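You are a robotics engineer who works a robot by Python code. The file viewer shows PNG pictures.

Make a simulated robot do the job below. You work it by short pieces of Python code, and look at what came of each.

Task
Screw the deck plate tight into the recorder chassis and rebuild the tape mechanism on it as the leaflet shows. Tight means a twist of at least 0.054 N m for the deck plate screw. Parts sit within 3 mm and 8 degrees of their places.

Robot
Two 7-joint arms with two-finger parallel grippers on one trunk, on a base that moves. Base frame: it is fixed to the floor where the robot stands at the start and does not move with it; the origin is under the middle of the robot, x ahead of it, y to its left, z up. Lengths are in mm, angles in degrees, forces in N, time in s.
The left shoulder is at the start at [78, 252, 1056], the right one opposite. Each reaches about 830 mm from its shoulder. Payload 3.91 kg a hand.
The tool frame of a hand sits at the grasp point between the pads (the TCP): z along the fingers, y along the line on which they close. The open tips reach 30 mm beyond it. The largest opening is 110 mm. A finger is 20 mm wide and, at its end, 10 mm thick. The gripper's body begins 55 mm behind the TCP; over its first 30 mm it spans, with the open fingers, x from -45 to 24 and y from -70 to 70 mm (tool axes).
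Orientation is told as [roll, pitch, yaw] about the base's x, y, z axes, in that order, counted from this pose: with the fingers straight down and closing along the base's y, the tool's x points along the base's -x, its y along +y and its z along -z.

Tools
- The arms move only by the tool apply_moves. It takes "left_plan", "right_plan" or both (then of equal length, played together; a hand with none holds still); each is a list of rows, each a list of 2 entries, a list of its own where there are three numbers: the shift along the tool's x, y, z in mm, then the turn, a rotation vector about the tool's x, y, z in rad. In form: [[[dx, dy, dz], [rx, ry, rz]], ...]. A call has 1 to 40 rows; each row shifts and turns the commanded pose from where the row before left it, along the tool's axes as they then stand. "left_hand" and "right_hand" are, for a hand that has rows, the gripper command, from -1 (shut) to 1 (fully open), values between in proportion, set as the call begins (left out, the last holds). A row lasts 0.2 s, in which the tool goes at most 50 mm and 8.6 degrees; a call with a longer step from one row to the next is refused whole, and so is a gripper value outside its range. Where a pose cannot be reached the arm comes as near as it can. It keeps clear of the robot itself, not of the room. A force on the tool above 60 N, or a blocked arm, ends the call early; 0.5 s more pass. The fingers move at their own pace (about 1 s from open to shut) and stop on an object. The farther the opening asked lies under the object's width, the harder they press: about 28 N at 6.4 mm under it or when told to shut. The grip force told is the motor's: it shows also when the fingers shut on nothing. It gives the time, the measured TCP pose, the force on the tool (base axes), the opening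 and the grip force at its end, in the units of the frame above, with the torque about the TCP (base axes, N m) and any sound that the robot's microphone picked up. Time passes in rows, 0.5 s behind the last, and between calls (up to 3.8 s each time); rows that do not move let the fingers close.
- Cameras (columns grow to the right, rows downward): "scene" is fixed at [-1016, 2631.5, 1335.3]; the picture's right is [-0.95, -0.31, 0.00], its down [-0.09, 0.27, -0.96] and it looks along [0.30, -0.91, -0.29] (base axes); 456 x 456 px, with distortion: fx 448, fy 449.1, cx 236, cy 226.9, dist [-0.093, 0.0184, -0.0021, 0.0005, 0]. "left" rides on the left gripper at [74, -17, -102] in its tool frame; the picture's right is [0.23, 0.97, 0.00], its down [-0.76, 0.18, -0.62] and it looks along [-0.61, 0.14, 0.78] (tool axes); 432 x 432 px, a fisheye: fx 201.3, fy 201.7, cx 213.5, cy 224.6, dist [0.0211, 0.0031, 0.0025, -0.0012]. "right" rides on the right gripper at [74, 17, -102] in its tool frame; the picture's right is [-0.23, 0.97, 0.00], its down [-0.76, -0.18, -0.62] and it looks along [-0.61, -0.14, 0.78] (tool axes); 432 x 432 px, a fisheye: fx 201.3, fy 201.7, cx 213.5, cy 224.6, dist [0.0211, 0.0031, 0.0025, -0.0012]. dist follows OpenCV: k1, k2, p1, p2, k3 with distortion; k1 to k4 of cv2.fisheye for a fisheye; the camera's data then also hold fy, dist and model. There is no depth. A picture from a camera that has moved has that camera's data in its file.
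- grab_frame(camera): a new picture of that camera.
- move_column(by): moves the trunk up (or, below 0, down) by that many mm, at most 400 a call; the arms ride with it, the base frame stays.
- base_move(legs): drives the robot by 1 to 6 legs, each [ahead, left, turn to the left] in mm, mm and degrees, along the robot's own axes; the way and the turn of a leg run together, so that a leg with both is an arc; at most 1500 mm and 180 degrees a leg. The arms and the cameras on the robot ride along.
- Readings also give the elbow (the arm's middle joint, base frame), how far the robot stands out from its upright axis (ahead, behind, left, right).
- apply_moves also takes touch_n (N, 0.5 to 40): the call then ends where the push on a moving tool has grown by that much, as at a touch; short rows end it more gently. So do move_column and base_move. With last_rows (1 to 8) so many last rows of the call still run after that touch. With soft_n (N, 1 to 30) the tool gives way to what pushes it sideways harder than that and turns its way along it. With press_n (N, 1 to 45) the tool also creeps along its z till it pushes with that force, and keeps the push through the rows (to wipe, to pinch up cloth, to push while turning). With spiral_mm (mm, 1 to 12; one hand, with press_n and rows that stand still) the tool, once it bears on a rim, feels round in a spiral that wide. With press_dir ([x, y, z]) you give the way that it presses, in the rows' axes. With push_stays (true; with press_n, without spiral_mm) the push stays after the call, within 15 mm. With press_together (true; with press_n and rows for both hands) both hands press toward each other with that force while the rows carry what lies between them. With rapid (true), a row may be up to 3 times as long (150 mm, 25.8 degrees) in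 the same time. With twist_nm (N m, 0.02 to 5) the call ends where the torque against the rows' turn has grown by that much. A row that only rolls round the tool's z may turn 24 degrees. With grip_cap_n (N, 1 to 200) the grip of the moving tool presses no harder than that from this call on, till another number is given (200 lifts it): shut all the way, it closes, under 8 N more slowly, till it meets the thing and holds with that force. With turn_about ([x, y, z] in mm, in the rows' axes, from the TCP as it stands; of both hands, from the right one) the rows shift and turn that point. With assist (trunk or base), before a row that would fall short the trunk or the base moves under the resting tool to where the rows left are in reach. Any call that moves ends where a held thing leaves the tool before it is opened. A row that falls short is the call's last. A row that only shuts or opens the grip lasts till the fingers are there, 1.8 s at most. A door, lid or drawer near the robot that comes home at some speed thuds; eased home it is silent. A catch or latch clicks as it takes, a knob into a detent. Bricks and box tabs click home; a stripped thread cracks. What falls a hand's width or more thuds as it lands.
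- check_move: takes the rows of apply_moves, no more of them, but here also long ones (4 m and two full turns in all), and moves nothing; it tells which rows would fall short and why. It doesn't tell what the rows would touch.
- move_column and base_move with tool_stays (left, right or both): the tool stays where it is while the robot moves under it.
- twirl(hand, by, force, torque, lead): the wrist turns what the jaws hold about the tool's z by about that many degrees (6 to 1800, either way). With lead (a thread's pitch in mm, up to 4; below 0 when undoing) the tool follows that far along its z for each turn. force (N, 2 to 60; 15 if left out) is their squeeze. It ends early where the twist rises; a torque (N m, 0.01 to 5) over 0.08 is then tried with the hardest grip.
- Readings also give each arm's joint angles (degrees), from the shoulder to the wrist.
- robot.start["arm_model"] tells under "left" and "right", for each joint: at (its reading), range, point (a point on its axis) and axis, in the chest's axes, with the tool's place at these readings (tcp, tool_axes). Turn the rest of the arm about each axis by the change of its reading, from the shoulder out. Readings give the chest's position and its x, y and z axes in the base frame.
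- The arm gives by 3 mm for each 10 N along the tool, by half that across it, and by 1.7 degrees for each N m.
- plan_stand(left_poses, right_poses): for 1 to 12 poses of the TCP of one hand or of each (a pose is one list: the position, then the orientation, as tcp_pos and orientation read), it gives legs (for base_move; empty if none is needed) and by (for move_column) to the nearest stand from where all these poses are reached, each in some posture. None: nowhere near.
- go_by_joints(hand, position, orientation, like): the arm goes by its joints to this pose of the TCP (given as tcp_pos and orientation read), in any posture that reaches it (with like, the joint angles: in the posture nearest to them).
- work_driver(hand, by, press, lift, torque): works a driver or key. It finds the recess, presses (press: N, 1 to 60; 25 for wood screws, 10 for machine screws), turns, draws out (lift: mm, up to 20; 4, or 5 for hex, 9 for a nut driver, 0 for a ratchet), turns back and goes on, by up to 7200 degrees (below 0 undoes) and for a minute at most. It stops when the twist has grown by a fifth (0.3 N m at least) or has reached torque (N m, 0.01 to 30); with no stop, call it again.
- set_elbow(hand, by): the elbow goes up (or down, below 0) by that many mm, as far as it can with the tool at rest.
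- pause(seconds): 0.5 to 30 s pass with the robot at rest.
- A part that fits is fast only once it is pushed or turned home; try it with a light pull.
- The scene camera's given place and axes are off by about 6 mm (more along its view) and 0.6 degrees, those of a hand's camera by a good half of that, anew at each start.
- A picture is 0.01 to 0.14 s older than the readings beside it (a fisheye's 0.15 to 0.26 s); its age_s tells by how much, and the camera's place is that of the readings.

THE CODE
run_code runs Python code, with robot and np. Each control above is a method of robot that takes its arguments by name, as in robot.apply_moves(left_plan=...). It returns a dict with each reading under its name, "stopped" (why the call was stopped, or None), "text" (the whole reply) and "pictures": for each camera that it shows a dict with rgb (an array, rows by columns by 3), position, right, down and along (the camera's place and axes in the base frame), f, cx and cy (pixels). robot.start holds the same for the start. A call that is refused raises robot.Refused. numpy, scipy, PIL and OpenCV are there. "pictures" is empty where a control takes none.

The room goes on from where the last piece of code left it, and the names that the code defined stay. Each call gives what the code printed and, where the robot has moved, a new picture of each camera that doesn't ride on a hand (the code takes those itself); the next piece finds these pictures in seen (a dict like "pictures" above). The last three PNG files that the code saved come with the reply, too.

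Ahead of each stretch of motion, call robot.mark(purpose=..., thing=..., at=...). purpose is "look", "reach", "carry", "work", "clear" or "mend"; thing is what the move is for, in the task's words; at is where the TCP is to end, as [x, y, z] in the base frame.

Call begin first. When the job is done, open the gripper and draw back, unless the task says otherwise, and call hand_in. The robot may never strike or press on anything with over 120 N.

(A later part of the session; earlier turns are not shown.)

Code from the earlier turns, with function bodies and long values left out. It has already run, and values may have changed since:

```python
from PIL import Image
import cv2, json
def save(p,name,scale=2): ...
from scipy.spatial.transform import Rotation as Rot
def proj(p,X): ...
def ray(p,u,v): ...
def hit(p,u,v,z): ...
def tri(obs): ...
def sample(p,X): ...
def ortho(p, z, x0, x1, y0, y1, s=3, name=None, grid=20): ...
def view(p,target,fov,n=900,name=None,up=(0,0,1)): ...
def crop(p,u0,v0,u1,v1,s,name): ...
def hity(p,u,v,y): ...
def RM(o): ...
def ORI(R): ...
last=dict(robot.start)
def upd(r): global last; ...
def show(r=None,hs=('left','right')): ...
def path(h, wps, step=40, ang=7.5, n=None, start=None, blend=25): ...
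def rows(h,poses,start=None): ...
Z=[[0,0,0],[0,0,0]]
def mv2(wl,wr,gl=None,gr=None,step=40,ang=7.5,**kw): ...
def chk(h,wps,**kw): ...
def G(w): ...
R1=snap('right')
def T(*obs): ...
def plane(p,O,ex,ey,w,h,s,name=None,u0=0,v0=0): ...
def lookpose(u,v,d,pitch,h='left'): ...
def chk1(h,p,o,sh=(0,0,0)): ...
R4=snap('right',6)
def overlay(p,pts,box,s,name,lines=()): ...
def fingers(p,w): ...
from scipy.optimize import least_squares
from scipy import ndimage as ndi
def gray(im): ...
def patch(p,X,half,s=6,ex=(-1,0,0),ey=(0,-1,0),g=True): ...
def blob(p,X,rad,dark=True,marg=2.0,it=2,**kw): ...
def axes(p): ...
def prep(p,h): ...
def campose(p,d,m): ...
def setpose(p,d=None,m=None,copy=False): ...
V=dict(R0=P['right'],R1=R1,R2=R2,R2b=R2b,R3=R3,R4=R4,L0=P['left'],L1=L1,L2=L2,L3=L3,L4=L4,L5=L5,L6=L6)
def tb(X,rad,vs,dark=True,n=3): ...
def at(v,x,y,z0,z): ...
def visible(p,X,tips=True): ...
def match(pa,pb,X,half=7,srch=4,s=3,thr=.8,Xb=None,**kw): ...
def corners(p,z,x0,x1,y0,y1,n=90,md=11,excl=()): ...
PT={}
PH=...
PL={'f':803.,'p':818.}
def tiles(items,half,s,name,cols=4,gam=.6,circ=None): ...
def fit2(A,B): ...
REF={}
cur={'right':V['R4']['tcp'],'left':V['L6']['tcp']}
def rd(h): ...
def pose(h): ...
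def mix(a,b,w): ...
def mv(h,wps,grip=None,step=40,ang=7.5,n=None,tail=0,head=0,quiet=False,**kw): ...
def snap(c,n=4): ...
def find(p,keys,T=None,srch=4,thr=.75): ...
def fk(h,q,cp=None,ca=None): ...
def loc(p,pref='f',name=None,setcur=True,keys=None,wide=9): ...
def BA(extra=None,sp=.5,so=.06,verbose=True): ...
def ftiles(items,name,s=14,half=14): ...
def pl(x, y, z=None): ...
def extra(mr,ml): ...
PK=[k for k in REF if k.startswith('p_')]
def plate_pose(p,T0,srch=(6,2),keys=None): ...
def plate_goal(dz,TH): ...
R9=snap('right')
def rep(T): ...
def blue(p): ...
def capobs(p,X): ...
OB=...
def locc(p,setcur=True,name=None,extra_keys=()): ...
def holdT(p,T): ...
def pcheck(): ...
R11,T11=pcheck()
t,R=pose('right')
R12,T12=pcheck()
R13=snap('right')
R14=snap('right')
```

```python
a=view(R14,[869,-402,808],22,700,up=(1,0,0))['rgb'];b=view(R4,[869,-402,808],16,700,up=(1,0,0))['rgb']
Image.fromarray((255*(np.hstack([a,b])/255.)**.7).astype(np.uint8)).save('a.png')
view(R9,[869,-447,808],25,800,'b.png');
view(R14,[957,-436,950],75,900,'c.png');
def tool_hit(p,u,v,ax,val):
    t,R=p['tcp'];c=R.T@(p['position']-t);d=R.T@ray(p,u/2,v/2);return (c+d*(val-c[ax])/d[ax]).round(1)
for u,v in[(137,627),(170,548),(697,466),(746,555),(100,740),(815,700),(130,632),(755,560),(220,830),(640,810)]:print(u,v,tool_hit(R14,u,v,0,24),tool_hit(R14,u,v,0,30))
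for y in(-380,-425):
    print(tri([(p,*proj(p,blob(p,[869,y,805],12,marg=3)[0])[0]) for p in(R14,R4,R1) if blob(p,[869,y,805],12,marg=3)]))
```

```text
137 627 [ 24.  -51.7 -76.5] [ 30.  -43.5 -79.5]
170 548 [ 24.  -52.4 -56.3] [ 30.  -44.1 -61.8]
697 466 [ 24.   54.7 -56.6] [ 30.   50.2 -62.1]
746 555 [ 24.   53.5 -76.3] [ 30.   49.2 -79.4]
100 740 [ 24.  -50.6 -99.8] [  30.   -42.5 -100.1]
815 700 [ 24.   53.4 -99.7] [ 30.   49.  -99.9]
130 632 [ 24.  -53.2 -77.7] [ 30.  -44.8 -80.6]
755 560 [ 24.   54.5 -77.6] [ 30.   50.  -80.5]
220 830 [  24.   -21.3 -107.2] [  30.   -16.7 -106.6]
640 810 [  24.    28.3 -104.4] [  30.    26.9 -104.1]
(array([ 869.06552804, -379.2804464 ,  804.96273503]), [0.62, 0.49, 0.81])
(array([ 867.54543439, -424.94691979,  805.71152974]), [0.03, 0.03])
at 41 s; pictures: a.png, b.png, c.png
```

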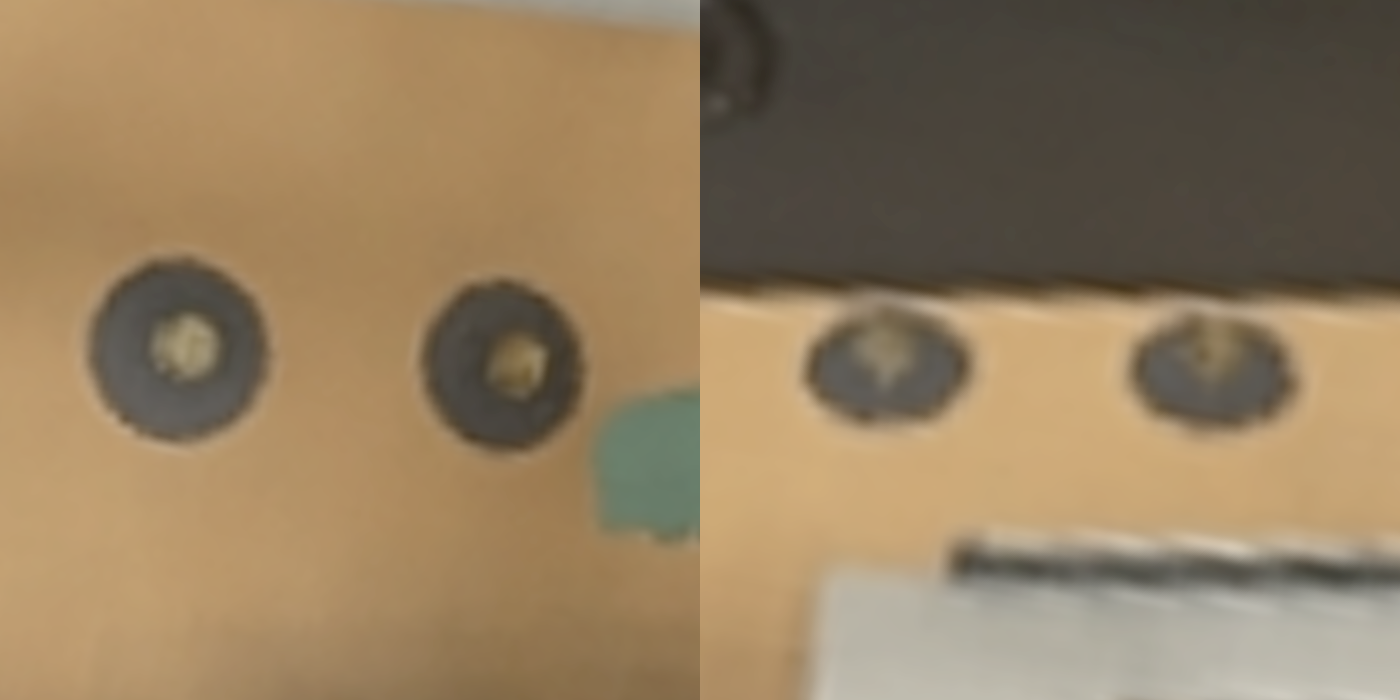

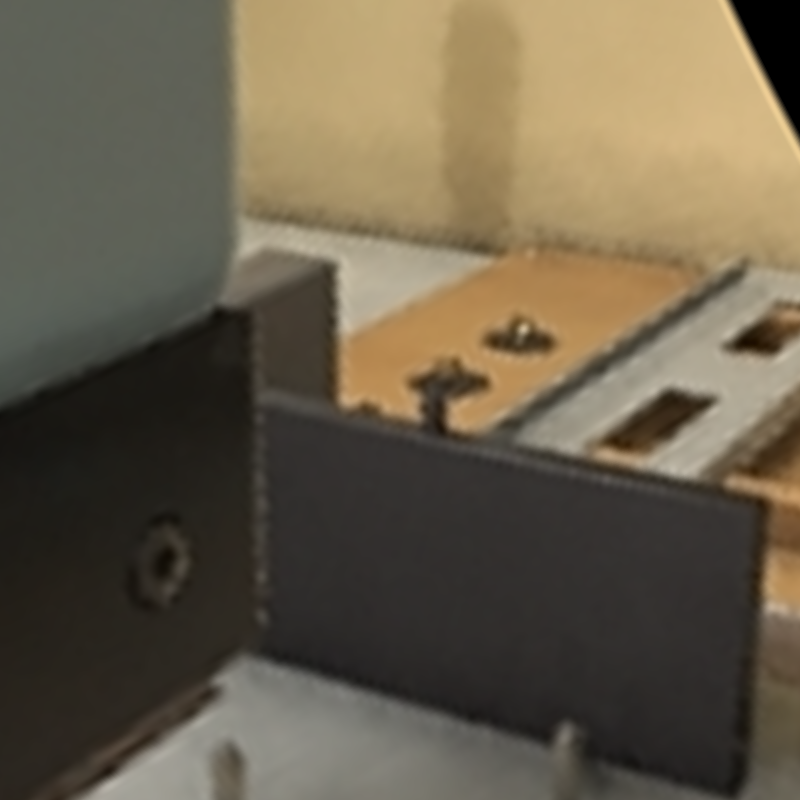

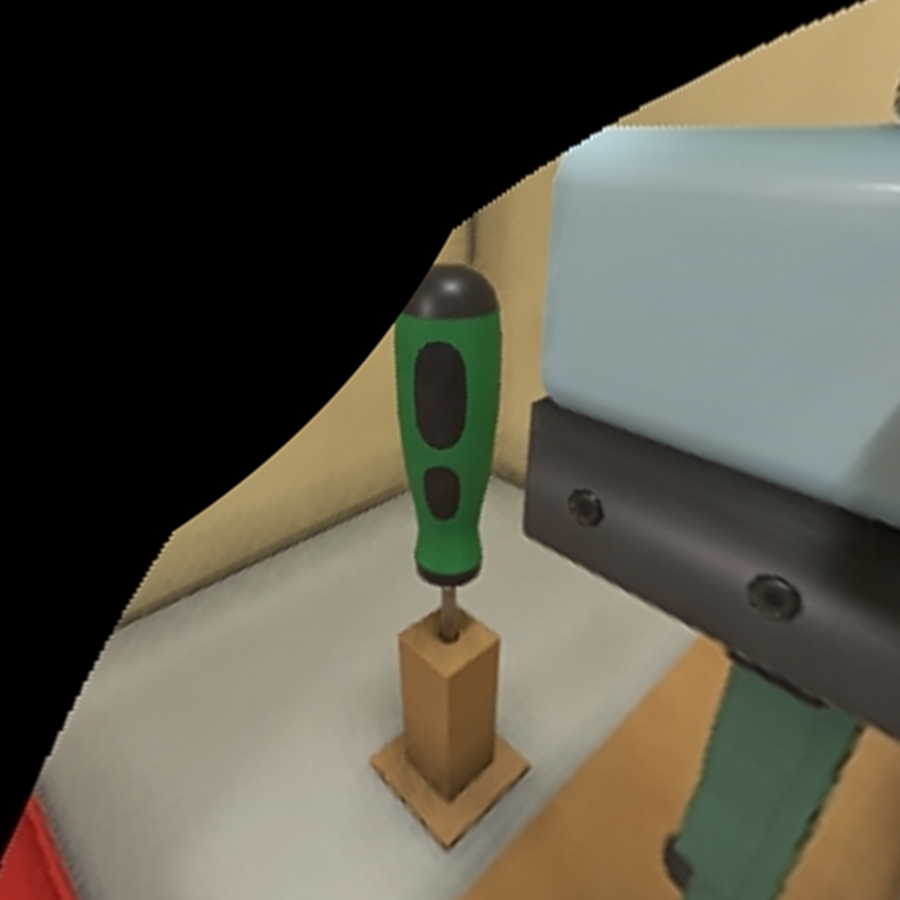

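```python
RAD={}
PL['s']=830.4
for k in PK:
    X=T12[1]@PT[k]+T12[0];X[2]=PL['s'];PT['s_'+k[2:]]=X;RAD['s_'+k[2:]]=PH[k[2:]][2]
PT['s_sRR']=np.r_[PT['qRR'][:2],PL['s']];RAD['s_sRR']=1.9
RAD.pop('s_lL')
PL['k']=805.
for i in range(4):PT['k%d'%i]=np.array([869-i*.9,-379.5-45*i,805]);RAD['k%d'%i]=12
def blobs(p,keys,tol=3.):
    out=[]
    for k in keys:
        X=PT[k];r_=RAD[k]
        if not visible(p,X):continue
        if k[0]=='k':
            q=dict(p);a=np.asarray(p['rgb'],np.float32);q['g']=ndi.spline_filter(a[...,0],3)
            b=disc(q,X,r_)
        else: b=blob(p,X,r_)
        if b is None or abs(b[1]/2-r_)>.35+.1*r_ or np.linalg.norm(b[0]-X)>tol: continue
        out.append((k,proj(p,b[0])[0]))
    return out
def disc(p,X,r_,sign=1,w=2.5,arc=None,it=3,ret=False):
    # circle fit on radial edges (sign=+1: darker inside)
    if 'g' not in p: p['g']=ndi.spline_filter(gray(p['rgb']),3)
    X=np.array(X,float);an=np.radians(np.arange(0,360,6.) if arc is None else np.arange(arc[0],arc[1],4.));D=np.stack([np.cos(an),np.sin(an),0*an],1);r0=r_
    for k in range(it):
        ww=w+(1.5 if k==0 else 0);rr=np.arange(max(.3,r0-ww),r0+ww,.1)
        uv=proj(p,(X+D[:,None]*rr[None,:,None]).reshape(-1,3));g=ndi.map_coordinates(p['g'],[uv[:,1],uv[:,0]],order=3,prefilter=False).reshape(len(an),-1)
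        dg=ndi.gaussian_filter1d(g,3,axis=1,order=1)*(sign if sign else 1)
        if not sign: dg=abs(dg)
        j=dg.argmax(1);s=dg.max(1);ok=(j>1)&(j<len(rr)-2)&(s>.3*np.median(s))
        if ok.sum()<len(an)*.5:return None
        Q=(X+D*rr[j][:,None])[ok,:2]
        o=least_squares(lambda a:np.linalg.norm(Q-a[:2],axis=1)-a[2],[X[0],X[1],r0],loss='cauchy',f_scale=.2);X[:2]=o.x[:2];r0=o.x[2]
    good=(abs(o.fun)<.4).sum()/len(an)
    if good<(.6 if not ret else 0):return None
    return X,2*r0,good
def chas(p):
    ob=find(p,[k for k in REF if k.startswith('fb')],srch=3)
    for k in PT:
        if k[0]=='c' and k[1].isdigit():
            m=capobs(p,PT[k])
            if m is not None:ob.append((k,m))
    return ob
V['R12']=R12;V['R13']=R13;V['R14']=R14
for n in['R12','R13','R14']:
    ob=blobs(V[n],RAD)+chas(V[n]);print(n,[k for k,_ in ob]);OB+=[(n,k,m) for k,m in ob]
ob=find(R14,[k for k in REF if k[0]=='f' and k[1]!='b' and PT[k][1]<-280],srch=3);print(ob);OB+=[('R14',k,m) for k,m in ob]
ob=blobs(R4,[k for k in RAD if k[0]=='k']);print([k for k,_ in ob]);OB+=[('R4',k,m) for k,m in ob]
BA(extra)
for k in RAD:print(k,PT[k].round(2))
print([PT['q'+k].round(2) for k in['FL','RL','FR','RR']])
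```

```text
R12 ['s_sFL', 's_b1', 's_b2', 's_b3', 's_b4', 's_b5', 's_b6', 's_e1', 's_e2', 's_d1', 's_d2', 's_d3', 's_a1', 's_a2', 's_m1', 's_m2', 'fb3', 'fb5', 'fb7', 'fb8', 'fb10', 'fb11', 'fb12', 'fb14', 'fb18', 'fb23', 'c2', 'c3', 'c4', 'c5']
R13 ['s_sFR', 's_b2', 's_b3', 's_b4', 's_b5', 's_b6', 's_e1', 's_e2', 's_d1', 's_d2', 's_d3', 's_a1', 's_a2', 's_m1', 's_m2', 'fb5', 'fb7', 'fb14', 'c5', 'c6', 'c7', 'c8']
R14 ['s_sFR', 's_b6', 's_sRR', 'k0', 'k1', 'fb29', 'c11']
[]
[]
mountR [-0.05 -0.08 -0.09 -0.28 -0.14 -0.26] [0.41 0.23 0.71 0.04 0.05 0.06]
mountL [-1.11 -0.75  1.36  0.02  0.06  0.43] [1.14 0.9  1.27 0.16 0.18 0.11]
{'c': (817.3, 0.78), 'f': (808.74, 0.78), 'k': (805.25, 895.25), 'p': (820.4, 0.8), 'q': (828.65, 0.8), 's': (830.37, 0.79)}
L1 28 med px 0.18 [-1.36  1.95 -0.38 -0.08  0.01  0.1 ]
L6 6 med px 0.07 [ 0.54 -0.52 -0.3  -0.02  0.   -0.03]
L6b 21 med px 0.14 [ 0.09 -0.09 -0.07  0.01  0.   -0.02]
R0 17 med px 0.25 [ 0.8   0.03  0.11 -0.01 -0.06  0.05]
R1 40 med px 0.24 [ 0.17  1.21  0.4  -0.03 -0.07  0.04]
R12 30 med px 0.09 [-0.08  0.33  0.04  0.04 -0.01  0.01]
R13 22 med px 0.11 [-0.05  0.04 -0.1  -0.01 -0.01 -0.03]
R14 7 med px 0.06 [-0.2   0.11  0.15  0.01 -0.    0.01]
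R2 115 med px 0.1 [ 0.88  0.55 -0.96  0.03  0.01  0.03]
R2b 108 med px 0.08 [ 0.19  0.35  0.37  0.06 -0.04  0.03]
R3 102 med px 0.09 [1.6  3.01 0.46 0.1  0.02 0.01]
R4 63 med px 0.1 [ 0.02  4.31 -0.25  0.05  0.07 -0.02]
R5 54 med px 0.1 [-0.22 -1.74  0.16 -0.04  0.04 -0.05]
R8 39 med px 0.12 [ 0.06  0.58 -0.48 -0.04  0.05  0.02]
R9 17 med px 0.1 [-0.62  0.18 -0.14 -0.01  0.02 -0.03]
s_sFL [628.38 -25.15 830.37]
s_sRL [757.88 -27.68 830.4 ]
s_sFR [ 623.38 -265.66  830.37]
s_b1 [615.94 -47.   830.37]
s_b2 [685.9  -48.49 830.37]
s_b3 [ 712.19 -122.93  830.37]
s_b4 [ 711.26 -171.03  830.37]
s_b5 [ 614.89 -193.3   830.37]
s_b6 [ 663.68 -254.27  830.37]
s_e1 [681.47 -69.4  830.37]
s_e2 [681.16 -79.4  830.37]
s_d1 [ 667.82 -146.25  830.37]
s_d2 [ 638.32 -125.67  830.37]
s_d3 [ 637.48 -165.73  830.37]
s_a1 [ 642.82 -195.97  830.37]
s_a2 [ 642.56 -207.88  830.37]
s_m1 [ 622.18 -226.51  830.37]
s_m2 [ 621.79 -240.49  830.37]
s_sRR [ 753.76 -268.23  830.37]
k0 [ 868.25 -379.82  805.25]
k1 [ 867.45 -425.24  805.25]
k2 [ 867.2 -469.5  805. ]
k3 [ 866.3 -514.5  805. ]
[array([628.47, -25.84, 828.65]), array([758.25, -28.51, 828.65]), array([ 623.53, -265.94,  828.65]), array([ 753.27, -268.67,  828.65])]
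at 41 s; pictures: none, as the robot has not moved
```

```python
cur['right']=R14['tcp']
robot.mark(purpose='reach',thing='deck plate screw',at=[868.2,-379.8,837])
r=mv('right',[([864,-383,885],[0,0,-90]),([868.2,-379.8,853],None)],grip=G(16),step=20,tail=3)
R15=snap('right')
ob=blobs(R15,['k0','k1'],tol=5);print([(k,hit(R15,*m,PL['k']).round(2)) for k,m in ob])
for k,m in ob: print(tri([(R15,*m)]+[(V[v],*mm) for v,kk,mm in OB if kk==k]))
overlay(R15,[],(150,110,270,230),8,'a.png',fingers(R15,R15['open']));save(R15,'b.png')
```

```text
t 43.0 stopped: None
  right [868.7, -375.6, 854.2] [0.0, -0.1, -89.9] F [0.3, -0.2, 0.2] T [0.01, -0.01, -0.03] open 15.6 grip 0.1
  est [ 868.7 -375.6  854.2] [  0.   -0.1 -89.9] elbow [563.3, -425.7, 1047.9] j [116.7, 62.7, -84.7, 77.4, -92.7, 89.6, -75.5]
   ["right joints allow a turn about the tool's z of: [240.0, -90.0]"]
[('k0', array([ 867.49, -380.39,  805.25]))]
(array([ 867.89746559, -379.16604895,  807.79113754]), [0.14, 0.14])
at 43 s; pictures: scene, a.png, b.png
```

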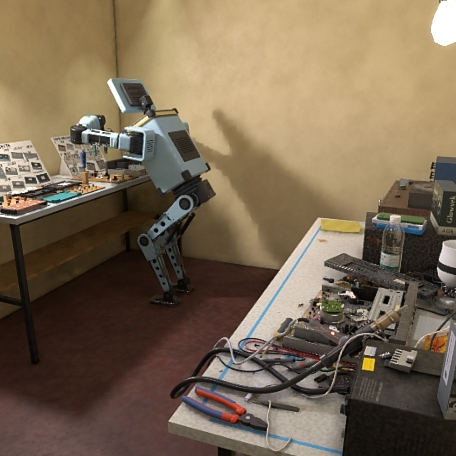

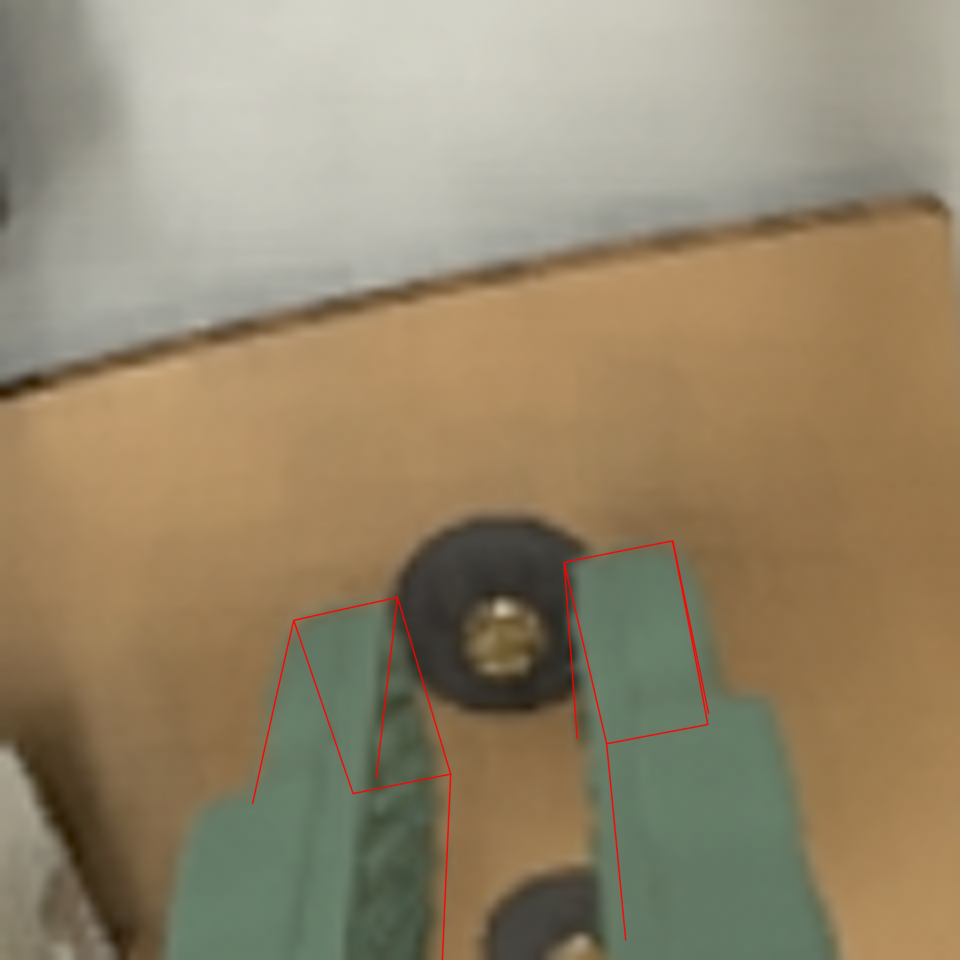

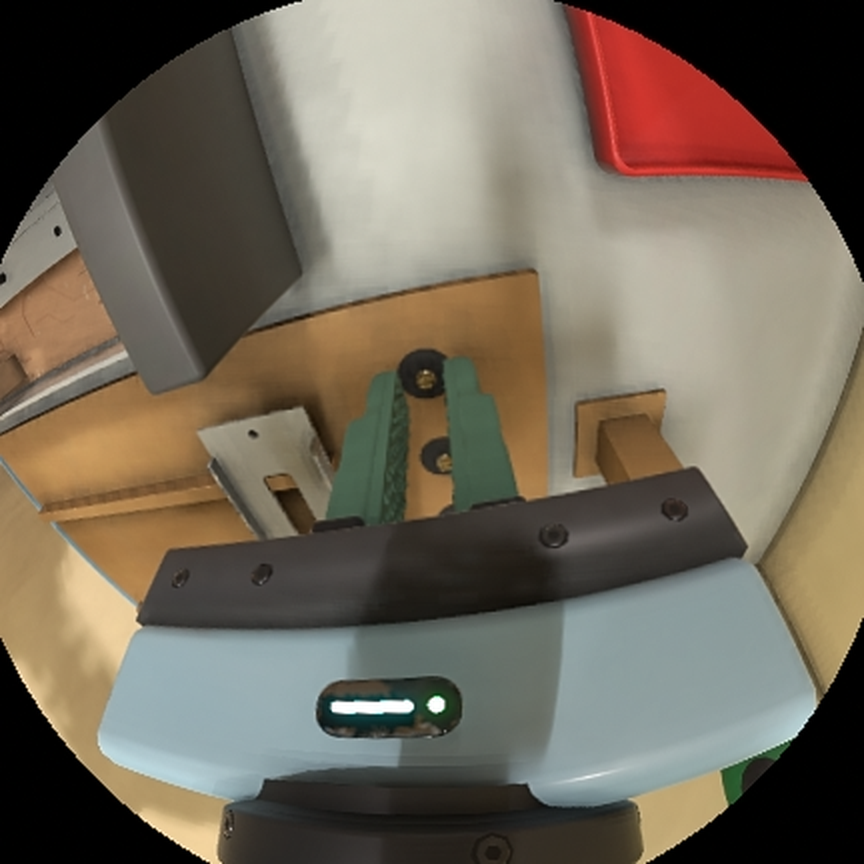

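```python
cmd={'right':(np.array([868.2,-377.6,853.5]),RM([0,0,-90])),'left':cur['left']}
def epath(start,wps,step=40,ang=7.5,acc=None,dec=None,blend=.0):
    # polyline through the waypoints, speed ramps up at the start and down at the end
    Ps=[start[0]];Rs=[start[1]]
    for q,o in wps:
        Ps.append(np.array(q,float));Rs.append(Rs[-1] if o is None else (RM(o) if np.ndim(o)==1 else np.array(o)))
    rv=[Rot.from_matrix(Rs[i].T@Rs[i+1]).as_rotvec() for i in range(len(wps))]
    L=np.array([max(np.linalg.norm(Ps[i+1]-Ps[i]),np.degrees(np.linalg.norm(rv[i]))*step/ang,1e-6) for i in range(len(wps))]);S=np.r_[0,np.cumsum(L)];T=S[-1]
    n=1
    while True:
        v=np.array([min(step,step*.45*(i+1),1.2*2.3**(n-1-i)) for i in range(n)])
        if v.sum()>=T:break
        n+=1
    s=np.cumsum(v)*T/v.sum();out=[]
    for a in s:
        i=min(np.searchsorted(S,a-1e-9)-1,len(L)-1);i=max(i,0);f=(a-S[i])/L[i]
        out.append((Ps[i]+f*(Ps[i+1]-Ps[i]),Rs[i]@Rot.from_rotvec(rv[i]*f).as_matrix()))
    return out
LOG=[]
def go(h,wps,grip=None,step=40,ang=7.5,tail=2,fine=False,head=0,lin=False,quiet=False,**kw):
    # fine: waypoints are meant from where the hand is seen to be; else from the commanded pose
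    st=cur[h] if fine else cmd[h]
    ps=(path(h,wps,step,ang,start=st) if lin else epath(st,wps,step,ang)) if wps else []
    rw=[Z]*head+rows(h,ps,start=st)+[Z]*tail
    a={h+'_plan':rw}
    if grip is not None:a[h+'_hand']=grip
    r=upd(robot.apply_moves(**a,**kw));m=rd(h);tg=ps[-1] if ps else st
    c=cmd[h];dR=tg[1]@st[1].T;cn=(c[0]+tg[0]-st[0],dR@c[1]);e=m[0]-cn[0]
    if r['stopped'] or np.linalg.norm(e)>6 or 'press_n' in kw: cmd[h]=m;cur[h]=m
    else:
        cmd[h]=mix(cn,m,.15 if ps else 0);cur[h]=mix(tg,m,.6) if ps else mix(cur[h],m,.4)
    LOG.append((tg[0]-st[0],e))
    if not quiet:
        print('t',r['time'],h,r[h+'_tcp_pos'],r[h+'_orientation'],'err',e.round(1),'F',r.get(h+'_mean force',r[h+'_wrist_force']),'T',r[h+'_torque'],'open',r[h+'_opening'],'grip',r[h+'_grasp_force'],'elb',r[h+'_elbow'])
        ex=[l for l in r['text'].split('\n') if not l.startswith(('time','left_','right_','trunk','robot x','stands','chest','right joints allow','left joints allow'))]
        if ex:print('  ',ex)
    return r
print(last['chest position'],disc(R15,[867.5,-380.4,805.25],12),disc(R14,PT['k0'],12))
cur['right']=R15['tcp']
r=go('right',[([867.7,-379.8,846],None),([867.7,-379.8,841],None)],step=6,fine=True,tail=0)
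t,R=cur['right']
r=go('right',[(t+[0,0,-9],None)],step=1,fine=True,lin=True,tail=0,touch_n=2)
r=upd(robot.pause(seconds=.5));show(r,('right',))
R16=snap('right');print(R16['tcp'][0])
overlay(R16,[],(150,110,270,230),8,'a.png',fingers(R16,R16['open']));
```

```text
[368.4, 108.9, 1072.8] (array([ 867.4096485 , -380.37632672,  805.25      ]), np.float64(23.789538795881505), np.float64(0.7)) (array([ 868.25083344, -379.83531589,  805.25177225]), np.float64(23.90308898296469), np.float64(0.9833333333333333))
t 44.3 right [866.1, -381.1, 840.8] [0.0, -0.1, -89.9] err [-1.3 -0.4 -0.4] F [-0.2, 0.3, 0.5] T [0.02, 0.0, -0.01] open 15.6 grip 0.1 elb [559.5, -424.0, 1042.3]
t 45.9 right [866.8, -380.5, 838.9] [0.0, -0.1, -89.9] err [-0.4  0.3  6.7] F [0.2, 0.5, -0.3] T [0.02, 0.0, 0.01] open 15.6 grip 0.1 elb [561.3, -425.1, 1040.1]
   ["stopped in row 5 (right hand): the force on the tool changed by as much as was asked; the commanded pose now lies on the row's line, as far along as the tool got"]
t 46.4 stopped: None
  right [866.8, -380.5, 838.9] [0.0, -0.1, -89.9] F [0.0, 0.0, -0.1] T [-0.01, -0.02, 0.06] open 15.6 grip 0.0
[ 866.93876653 -380.47828304  838.09504328]
at 46 s; pictures: scene, a.png
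```

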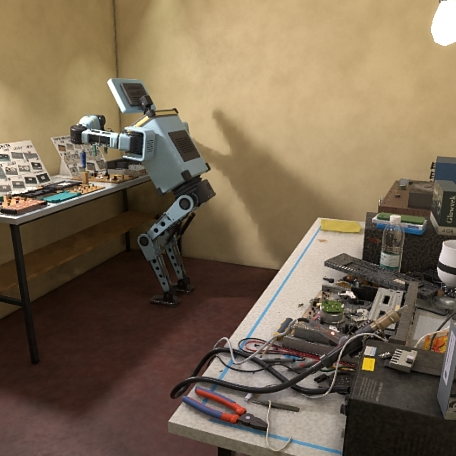

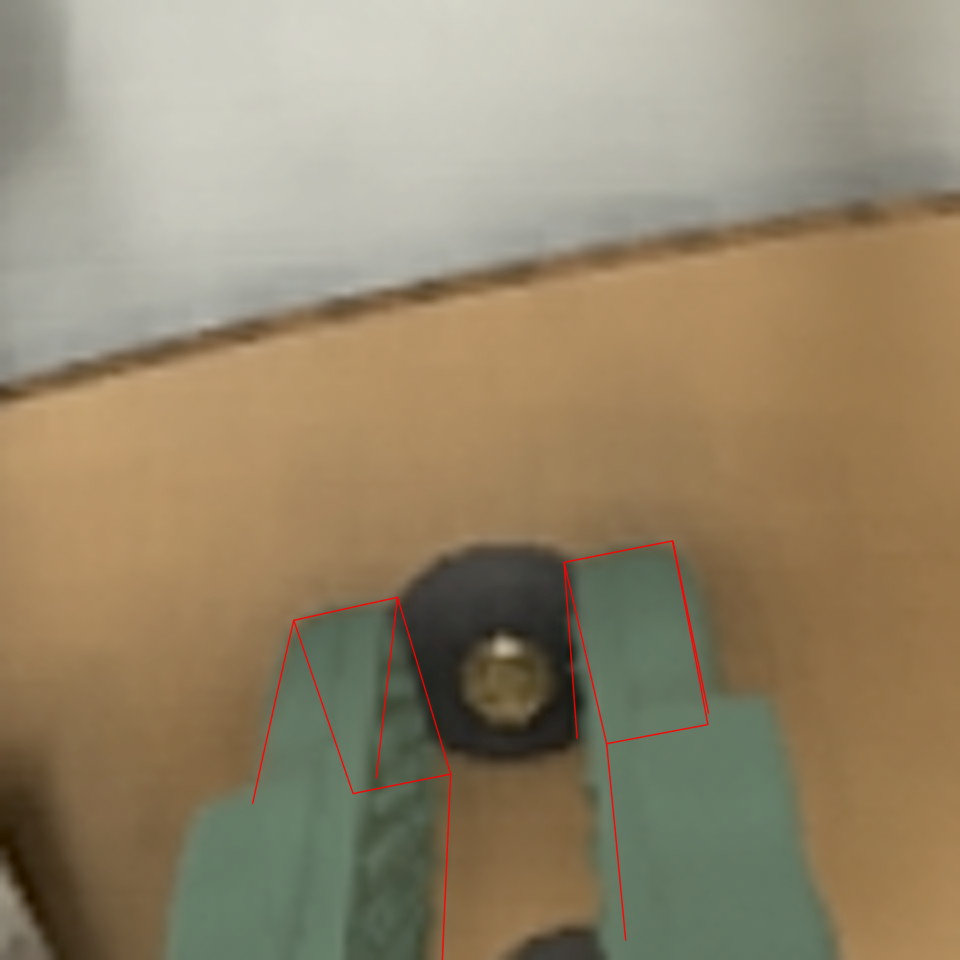

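```python
def intool(p,X):
    t,R=p['tcp'];return R.T@(np.asarray(X)-t)
def toolview(p,z,name=None,half=14,s=25,c=(0,0),gam=.7):
    t,R=p['tcp'];im,_=patch(p,t+R@np.array([c[0],c[1],z]),half,s,ex=R@[1,0,0],ey=R@[0,-1,0],g=False);im=(255*(im/255.)**gam).astype(np.uint8).copy();n=im.shape[0];m=n//2
    for k in range(-int(half),int(half)+1):
        a=int(m+k*s);l=10 if k%5==0 else 4
        cv2.line(im,(a,0),(a,l),(255,0,0),1);cv2.line(im,(0,a),(l,a),(255,0,0),1)
    cv2.circle(im,(m,m),2,(255,0,0),-1)
    if name:Image.fromarray(im).save(name)
    return im
def red(p,w=(1,0,-1)):
    q=dict(p);q['g']=ndi.spline_filter(np.asarray(p['rgb'],np.float32)@np.array(w,np.float32),3);return q
for z in(805.25,807.5):
    d=disc(red(R16,(1,0,0)),[867.5,-380,z],12,ret=True);print(d,intool(R16,d[0]))
ob=[]
for p in(R14,R15,R16):
    d=disc(red(p,(1,.3,-1)),[867.7,-379.8,812],4.2,sign=-1,w=1.5,ret=True);print(d,intool(p,d[0]));ob.append((p,*proj(p,d[0])[0]))
print(tri(ob))
toolview(R16,25,'a.png');
```

```text
(array([ 867.07914171, -380.46314732,  805.25      ]), np.float64(24.159494678142977), np.float64(0.5333333333333333)) [2.59814809e-02 1.09799905e-01 3.28451529e+01]
(array([ 867.32161965, -379.23143529,  807.5       ]), np.float64(23.750652937938945), np.float64(0.5166666666666667)) [ 1.25623608  0.35784115 30.594962  ]
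(array([ 868.25146919, -379.55105705,  812.        ]), np.float64(7.082912705648099), np.float64(0.6666666666666666)) [ 23.30249206  38.09116667 118.66608034]
(array([ 867.78089784, -379.18559091,  812.        ]), np.float64(8.184877285748476), np.float64(0.85)) [-2.4897808  -0.70604491 41.27844827]
(array([ 867.39005062, -379.21488431,  812.        ]), np.float64(8.285877110867633), np.float64(1.0)) [ 1.27105431  0.43051318 26.09502246]
(array([ 867.81698215, -379.17676124,  812.34001085]), [0.49, 0.15, 0.41])
at 46 s; pictures: a.png
```

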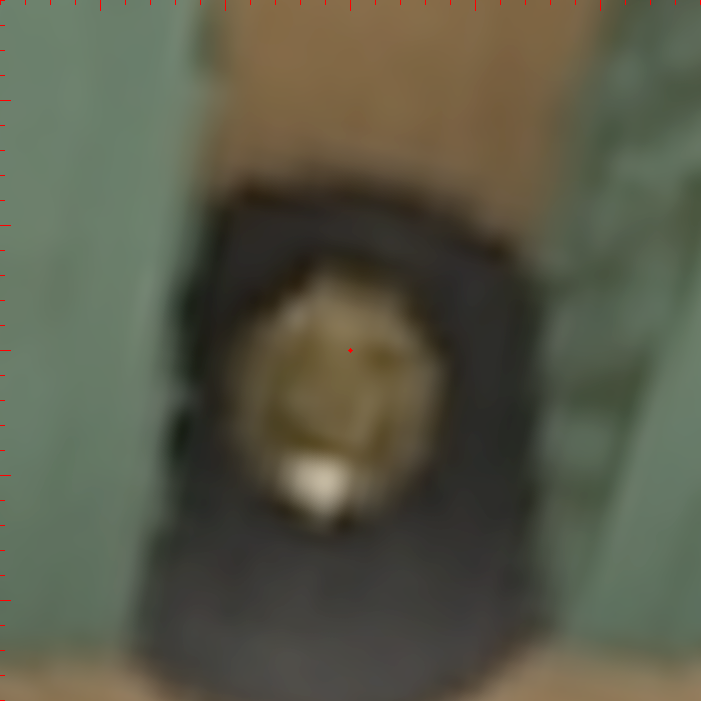

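```python
PL['k']=807.5
for i in range(4):PT['k%d'%i]=np.array([867.8-i*.85,-379.2-45*i,807.5])
cur['right']=R16['tcp'];cmd['right']=R16['tcp']
r=go('right',[],grip=-1,tail=3,grip_cap_n=16)
robot.mark(purpose='carry',thing='deck plate screw',at=[758,-27.7,864])
t,R=cur['right']
r=go('right',[(t+[0,0,22],None)],step=6,fine=True)
R17=snap('right');toolview(R17,26,'a.png');save(R17,'b.png')
```

```text
t 47.5 right [866.9, -380.9, 839.0] [0.1, 0.3, -89.9] err [-0.  -0.4  0.9] F [-0.03, -0.11, 0.13] T [-0.02, -0.02, 0.01] open 6.6 grip 21.9 elb [558.1, -422.9, 1039.2]
t 49.2 right [866.4, -380.7, 860.3] [0.1, 0.3, -89.9] err [-0.5 -0.2  0.2] F [-0.7, 0.13, -0.09] T [0.06, -0.02, 0.01] open 6.6 grip 22.2 elb [561.6, -425.9, 1046.1]
at 49 s; pictures: scene, a.png, b.png
```

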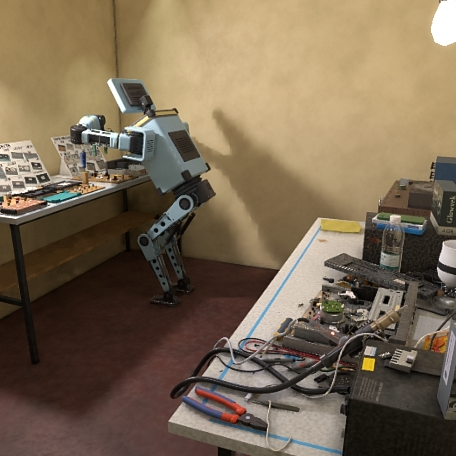

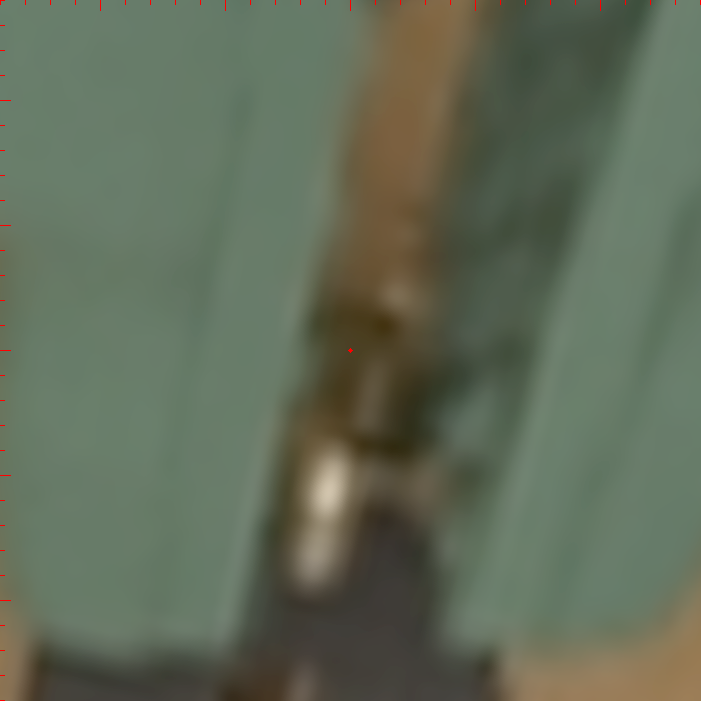

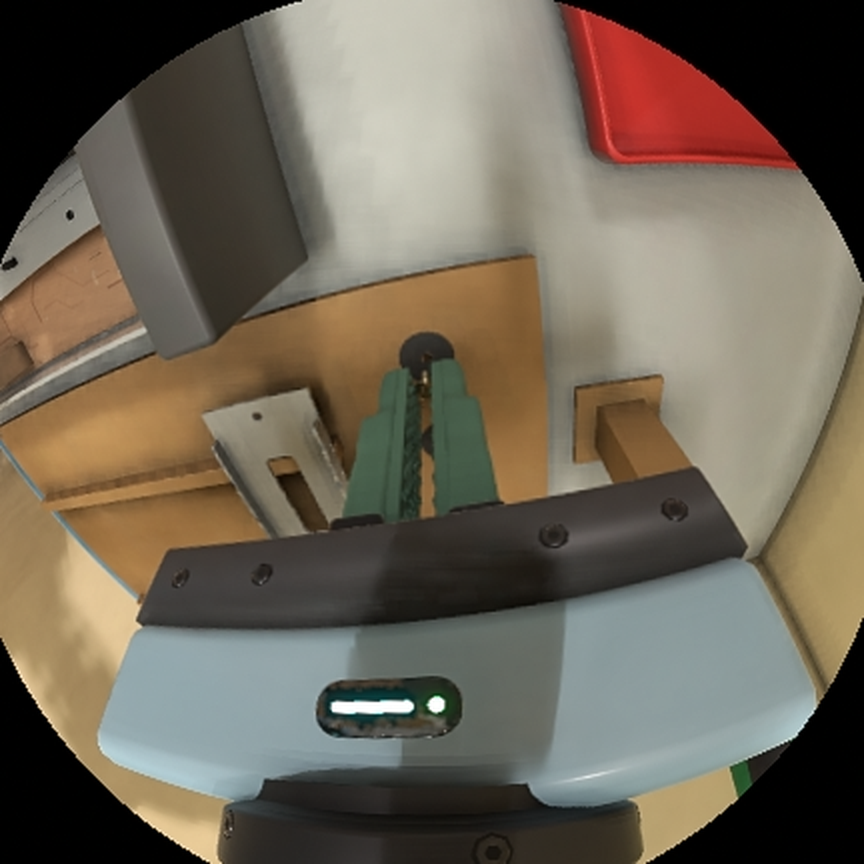

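```python
print(T((R15,196,379),(R14,384,180)))
HOLE={k:np.r_[(PT['q'+k][:2]+PT['s_s'+k][:2])/2,PL['s']] for k in['FL','RL','FR','RR']}
Y90=RM([0,0,-90]);off=np.array([1.27,0,39.5])
tg=HOLE['RL']+[0,0,6]-Y90@off
r=go('right',[([866,-379,915],Y90),([850,-350,945],None),([775,-90,945],None),([tg[0],tg[1]+1,925],None),(tg,None)])
def locs(p,setcur=True,extra_ob=()):
    W=np.array([1.5,1.5,1.0,.08,.08,.08])
    for it in range(2):
        ob=blobs(p,[k for k in RAD if k not in GONE],tol=4 if it==0 else 1.5)+chas(p)+find(p,[k for k in REF if k[0]=='g'],srch=4 if it==0 else 2)+list(extra_ob)
        if len(ob)<2:print('few',ob);return p
        X=np.array([PT[k] for k,_ in ob]);U=np.array([m for _,m in ob])
        setpose(p,least_squares(lambda d:np.r_[(proj(setpose(p,d,copy=True),X)-U).ravel()/.25,d/W],p['d'],loss='soft_l1').x)
    e=np.linalg.norm(proj(p,X)-U,axis=1);p['ob']=ob
    print('loc',len(ob),'med',np.median(e).round(2),'d',p['d'].round(2),'tcp',p['tcp'][0].round(2),ORI(p['tcp'][1]).round(2))
    if setcur:cur[p['h']]=p['tcp']
    return p
GONE=set()
R18=snap('right');locs(R18);print([k for k,_ in R18['ob']]);save(R18,'b.png')
print(intool(R18,HOLE['RL']));toolview(R18,40,'a.png');
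```

```text
[ 832.9 -326.6  889.9] [1.18, 1.18]
[ 832.94741588 -326.63810416  889.85040728]
t 53.1 right [758.2, -29.8, 877.7] [-0.1, 0.1, -90.0] err [ 0.1 -0.4  1.8] F [0.16, -0.34, 0.13] T [-0.03, -0.03, -0.01] open 6.6 grip 22.1 elb [665.3, -324.5, 1046.9]
loc 15 med 0.48 d [ 0.39  1.03 -0.71  0.01 -0.28  0.18] tcp [758.79 -29.12 876.25] [  0.15   0.15 -89.79]
['s_sFL', 's_sRL', 's_b1', 's_b2', 's_e1', 's_e2', 'fb3', 'fb5', 'fb7', 'fb8', 'fb10', 'fb11', 'fb14', 'c3', 'c4']
[ 0.9153983  -0.83812438 45.87790577]
at 53 s; pictures: scene, b.png, a.png
```

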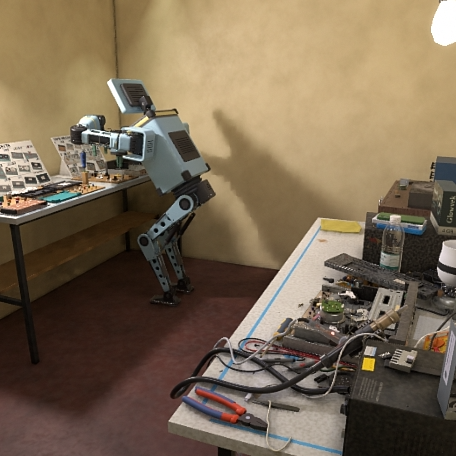

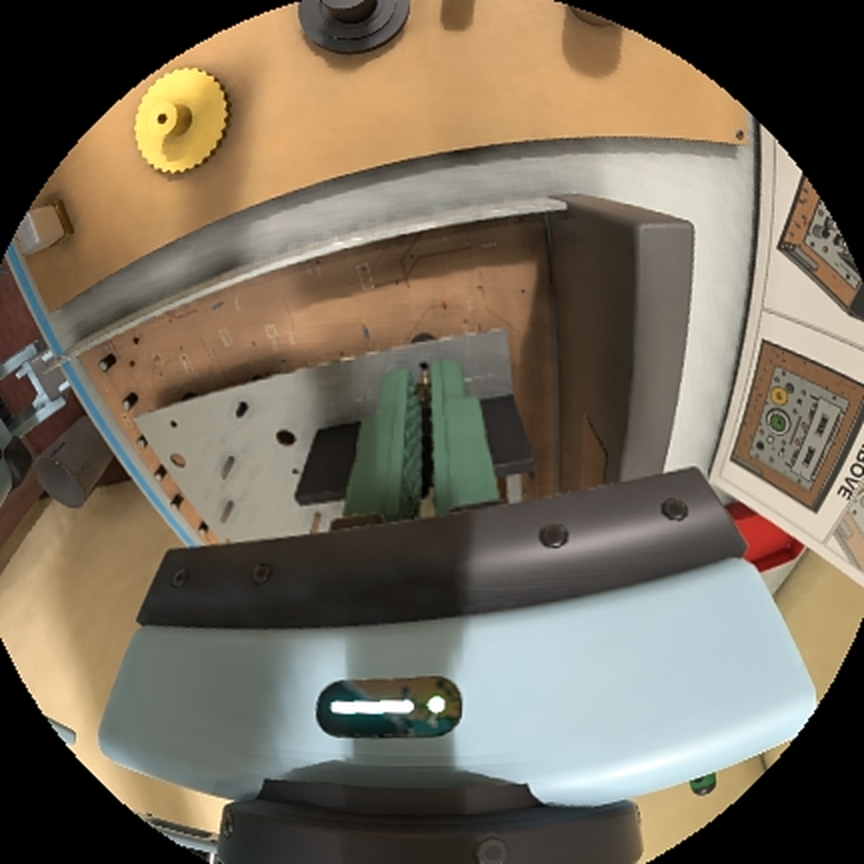

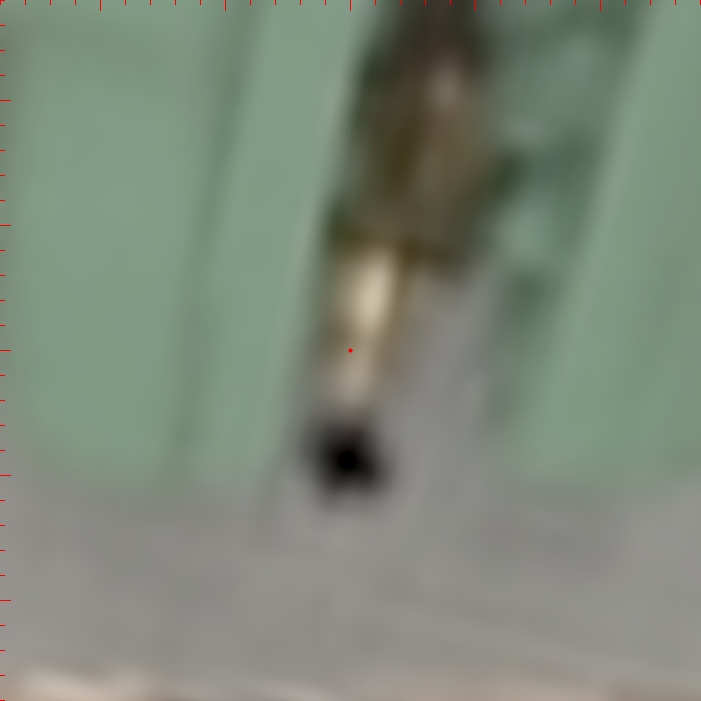

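```python
print([(k,(m-proj(R18,PT[k])[0]).round(1).tolist()) for k,m in R18['ob']])
t,R=cur['right']
d=R@np.array([.2,-.4,0])
r=go('right',[(t+d+[0,0,-2],None),(t+d+[0,0,-14],None)],step=1.5,fine=True,lin=True,tail=0,touch_n=2)
r=upd(robot.pause(seconds=.5))
R19=snap('right');locs(R19);toolview(R19,36,'a.png');print(intool(R19,HOLE['RL']))
```

```text
[('s_sFL', [0.2, 0.1]), ('s_sRL', [0.6, -0.1]), ('s_b1', [-0.1, 0.1]), ('s_b2', [-0.1, -0.3]), ('s_e1', [-0.0, -0.3]), ('s_e2', [-0.9, -0.5]), ('fb3', [-0.3, 1.4]), ('fb5', [0.1, -0.5]), ('fb7', [0.2, 0.6]), ('fb8', [0.2, -0.2]), ('fb10', [0.1, 0.0]), ('fb11', [0.0, 0.3]), ('fb14', [-0.1, 1.1]), ('c3', [-2.9, 0.6]), ('c4', [-4.0, -0.1])]
t 55.4 right [758.8, -29.5, 867.9] [-0.1, 0.1, -89.9] err [ 1.1 -0.3  5.8] F [0.0, 0.5, 0.8] T [0.01, 0.01, 0.01] open 6.6 grip 21.9 elb [661.9, -322.8, 1044.6]
   ["stopped in row 9 (right hand): the force on the tool changed by as much as was asked; the commanded pose now lies on the row's line, as far along as the tool got"]
loc 15 med 0.57 d [-0.04  1.64 -0.24  0.01 -0.19  0.31] tcp [759.07 -28.63 867.28] [ 8.000e-02  1.300e-01 -8.963e+01]
[ 0.45274202 -1.04771693 36.90806256]
at 56 s; pictures: scene, a.png
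```

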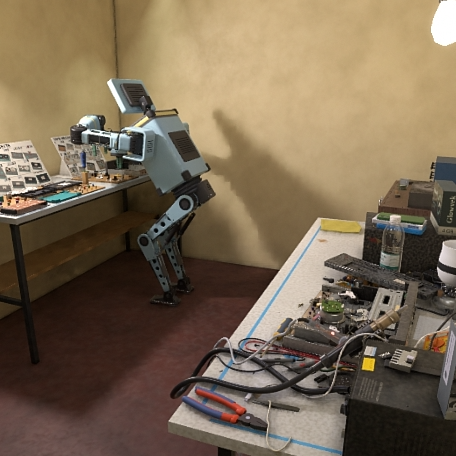

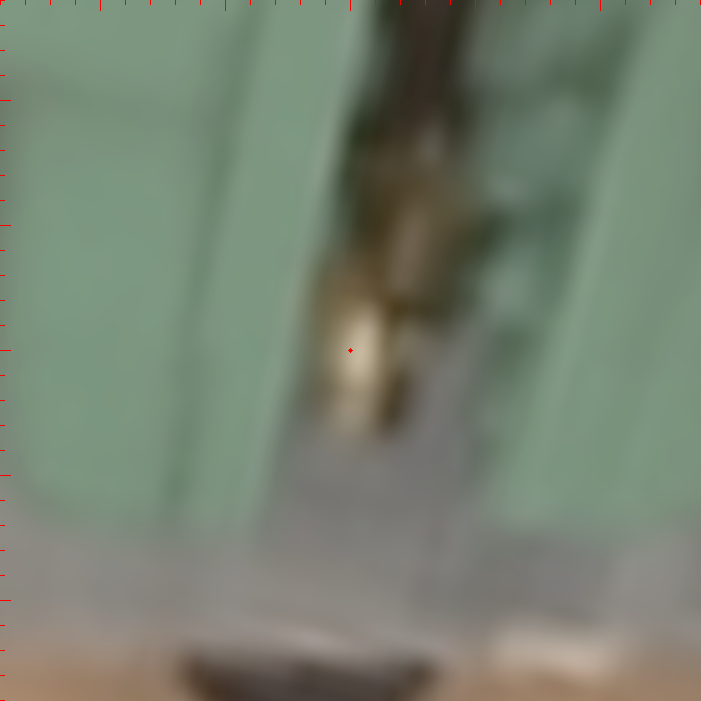

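```python
robot.mark(purpose='work',thing='deck plate screw',at=[758.8,-29.3,867])
r=upd(robot.apply_moves(right_plan=[Z,Z]+[[[0,0,0],[0,0,np.radians(5)]]]*4+[Z,Z],press_n=4,turn_about=[1.27,0,39]));print(r['text'])
cmd['right']=cur['right']=rd('right')
R20=snap('right');locs(R20);toolview(R20,36,'a.png');print(intool(R20,HOLE['RL']))
```

```text
time: 57.7
left_tcp_pos: [768.3, 169.0, 983.7]
left_orientation: [0.1, -0.3, 0.2]
left_wrist_force: [-0.3, 0.2, -1.0]
left_mean force: [0.19, 0.01, -0.09]
left_torque: [0.0, 0.0, 0.01]
left_opening: 109.8
left_grasp_force: 0.2
left_joint angles: [130.5, 22.6, -79.7, 103.4, 100.1, -101.2, 82.6]
left_elbow: [698.3, 463.7, 1108.9]
right_tcp_pos: [757.7, -28.6, 867.6]
right_orientation: [0.1, 0.3, -110.2]
right_wrist_force: [-0.1, -1.8, 4.8]
right_mean force: [-0.2, -0.12, 3.31]
right_torque: [0.0, 0.01, 0.0]
right_opening: 6.6
right_grasp_force: 21.6
right_joint angles: [118.3, 37.7, -85.5, 115.9, -92.0, 93.0, 8.2]
right_elbow: [663.3, -320.7, 1039.4]
right joints allow a turn about the tool's z of: [160.0, -180.0]
trunk travel left (down, up): [-322.0, 192.0]
robot x, y, heading: [307.5, 106.7, 0.1]
stands out: [516.0, 312.0, 415.0, 496.0]
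chest position: [367.6, 108.8, 1070.0]
chest axes: [[0.8443, 0.0001, -0.5359], [-0.0001, 1.0, 0.0], [0.5359, 0.0001, 0.8443]]
loc 10 med 0.28 d [-0.06  0.74  0.29  0.   -0.    0.07] tcp [758.32 -28.54 867.3 ] [ 2.0000e-02  3.5000e-01 -1.1007e+02]
[ 0.10824625 -0.40202818 36.92896988]
at 58 s; pictures: scene, a.png
```

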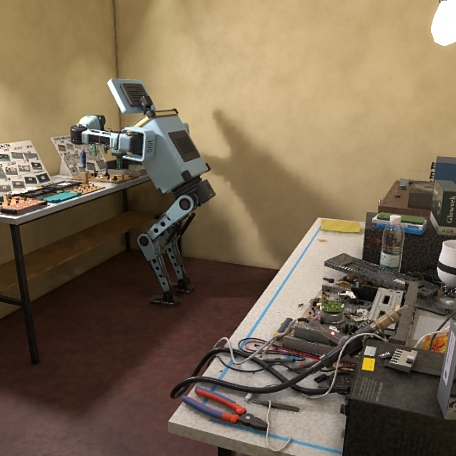

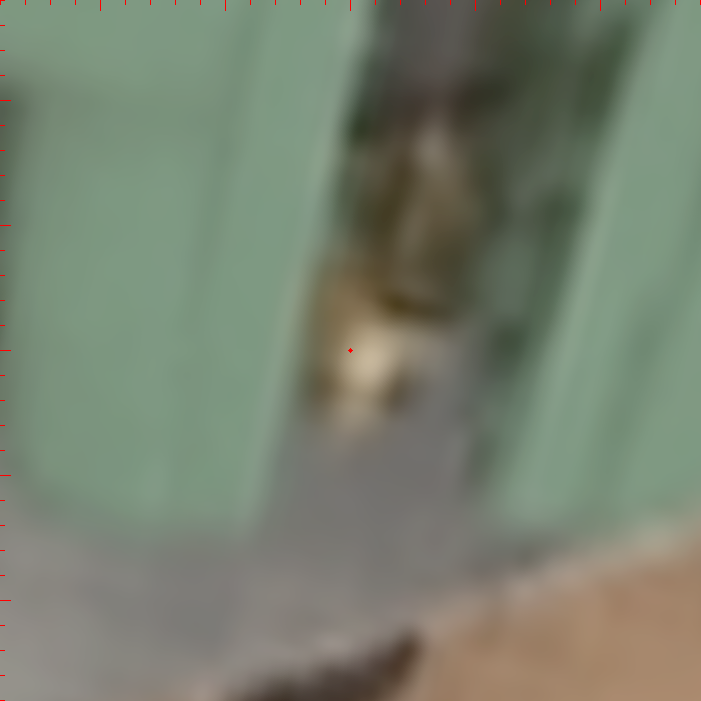

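```python
robot.mark(purpose='clear',thing='deck plate screw',at=[758,-28.6,890])
r=go('right',[],grip=G(12),tail=2)
R21=snap('right');locs(R21);a=toolview(R21,26)
t,R=cur['right']
r=go('right',[(t+[0,0,22],None)],step=8,fine=True)
R22=snap('right');locs(R22);b=toolview(R22,48,c=(1,0))
Image.fromarray(np.hstack([a,b])).save('a.png');print(intool(R21,HOLE['RL']),intool(R22,HOLE['RL']))
```

```text
t 58.9 right [757.6, -28.5, 867.6] [0.0, 0.3, -110.2] err [-0.1  0.1  0. ] F [0.13, -0.15, 0.18] T [-0.01, 0.01, 0.0] open 11.4 grip 0.0 elb [663.3, -320.7, 1039.4]
loc 12 med 0.34 d [-0.09  0.59  0.09 -0.02 -0.    0.02] tcp [758.2  -28.57 867.1 ] [-6.0000e-02  3.0000e-01 -1.1013e+02]
t 60.6 right [758.6, -30.1, 888.0] [0.0, 0.3, -110.2] err [ 0.9 -1.5 -1.6] F [-0.3, -0.29, 0.08] T [0.02, -0.04, 0.0] open 11.4 grip 0.0 elb [668.1, -324.1, 1050.7]
loc 13 med 0.41 d [-0.76  0.6  -0.99  0.01 -0.04  0.06] tcp [758.06 -29.7  886.32] [-2.0000e-02  3.0000e-01 -1.1015e+02]
[ 0.2072701  -0.24611595 36.73018654] [ 1.2145782  -0.52911176 55.95364131]
at 61 s; pictures: scene, a.png
```

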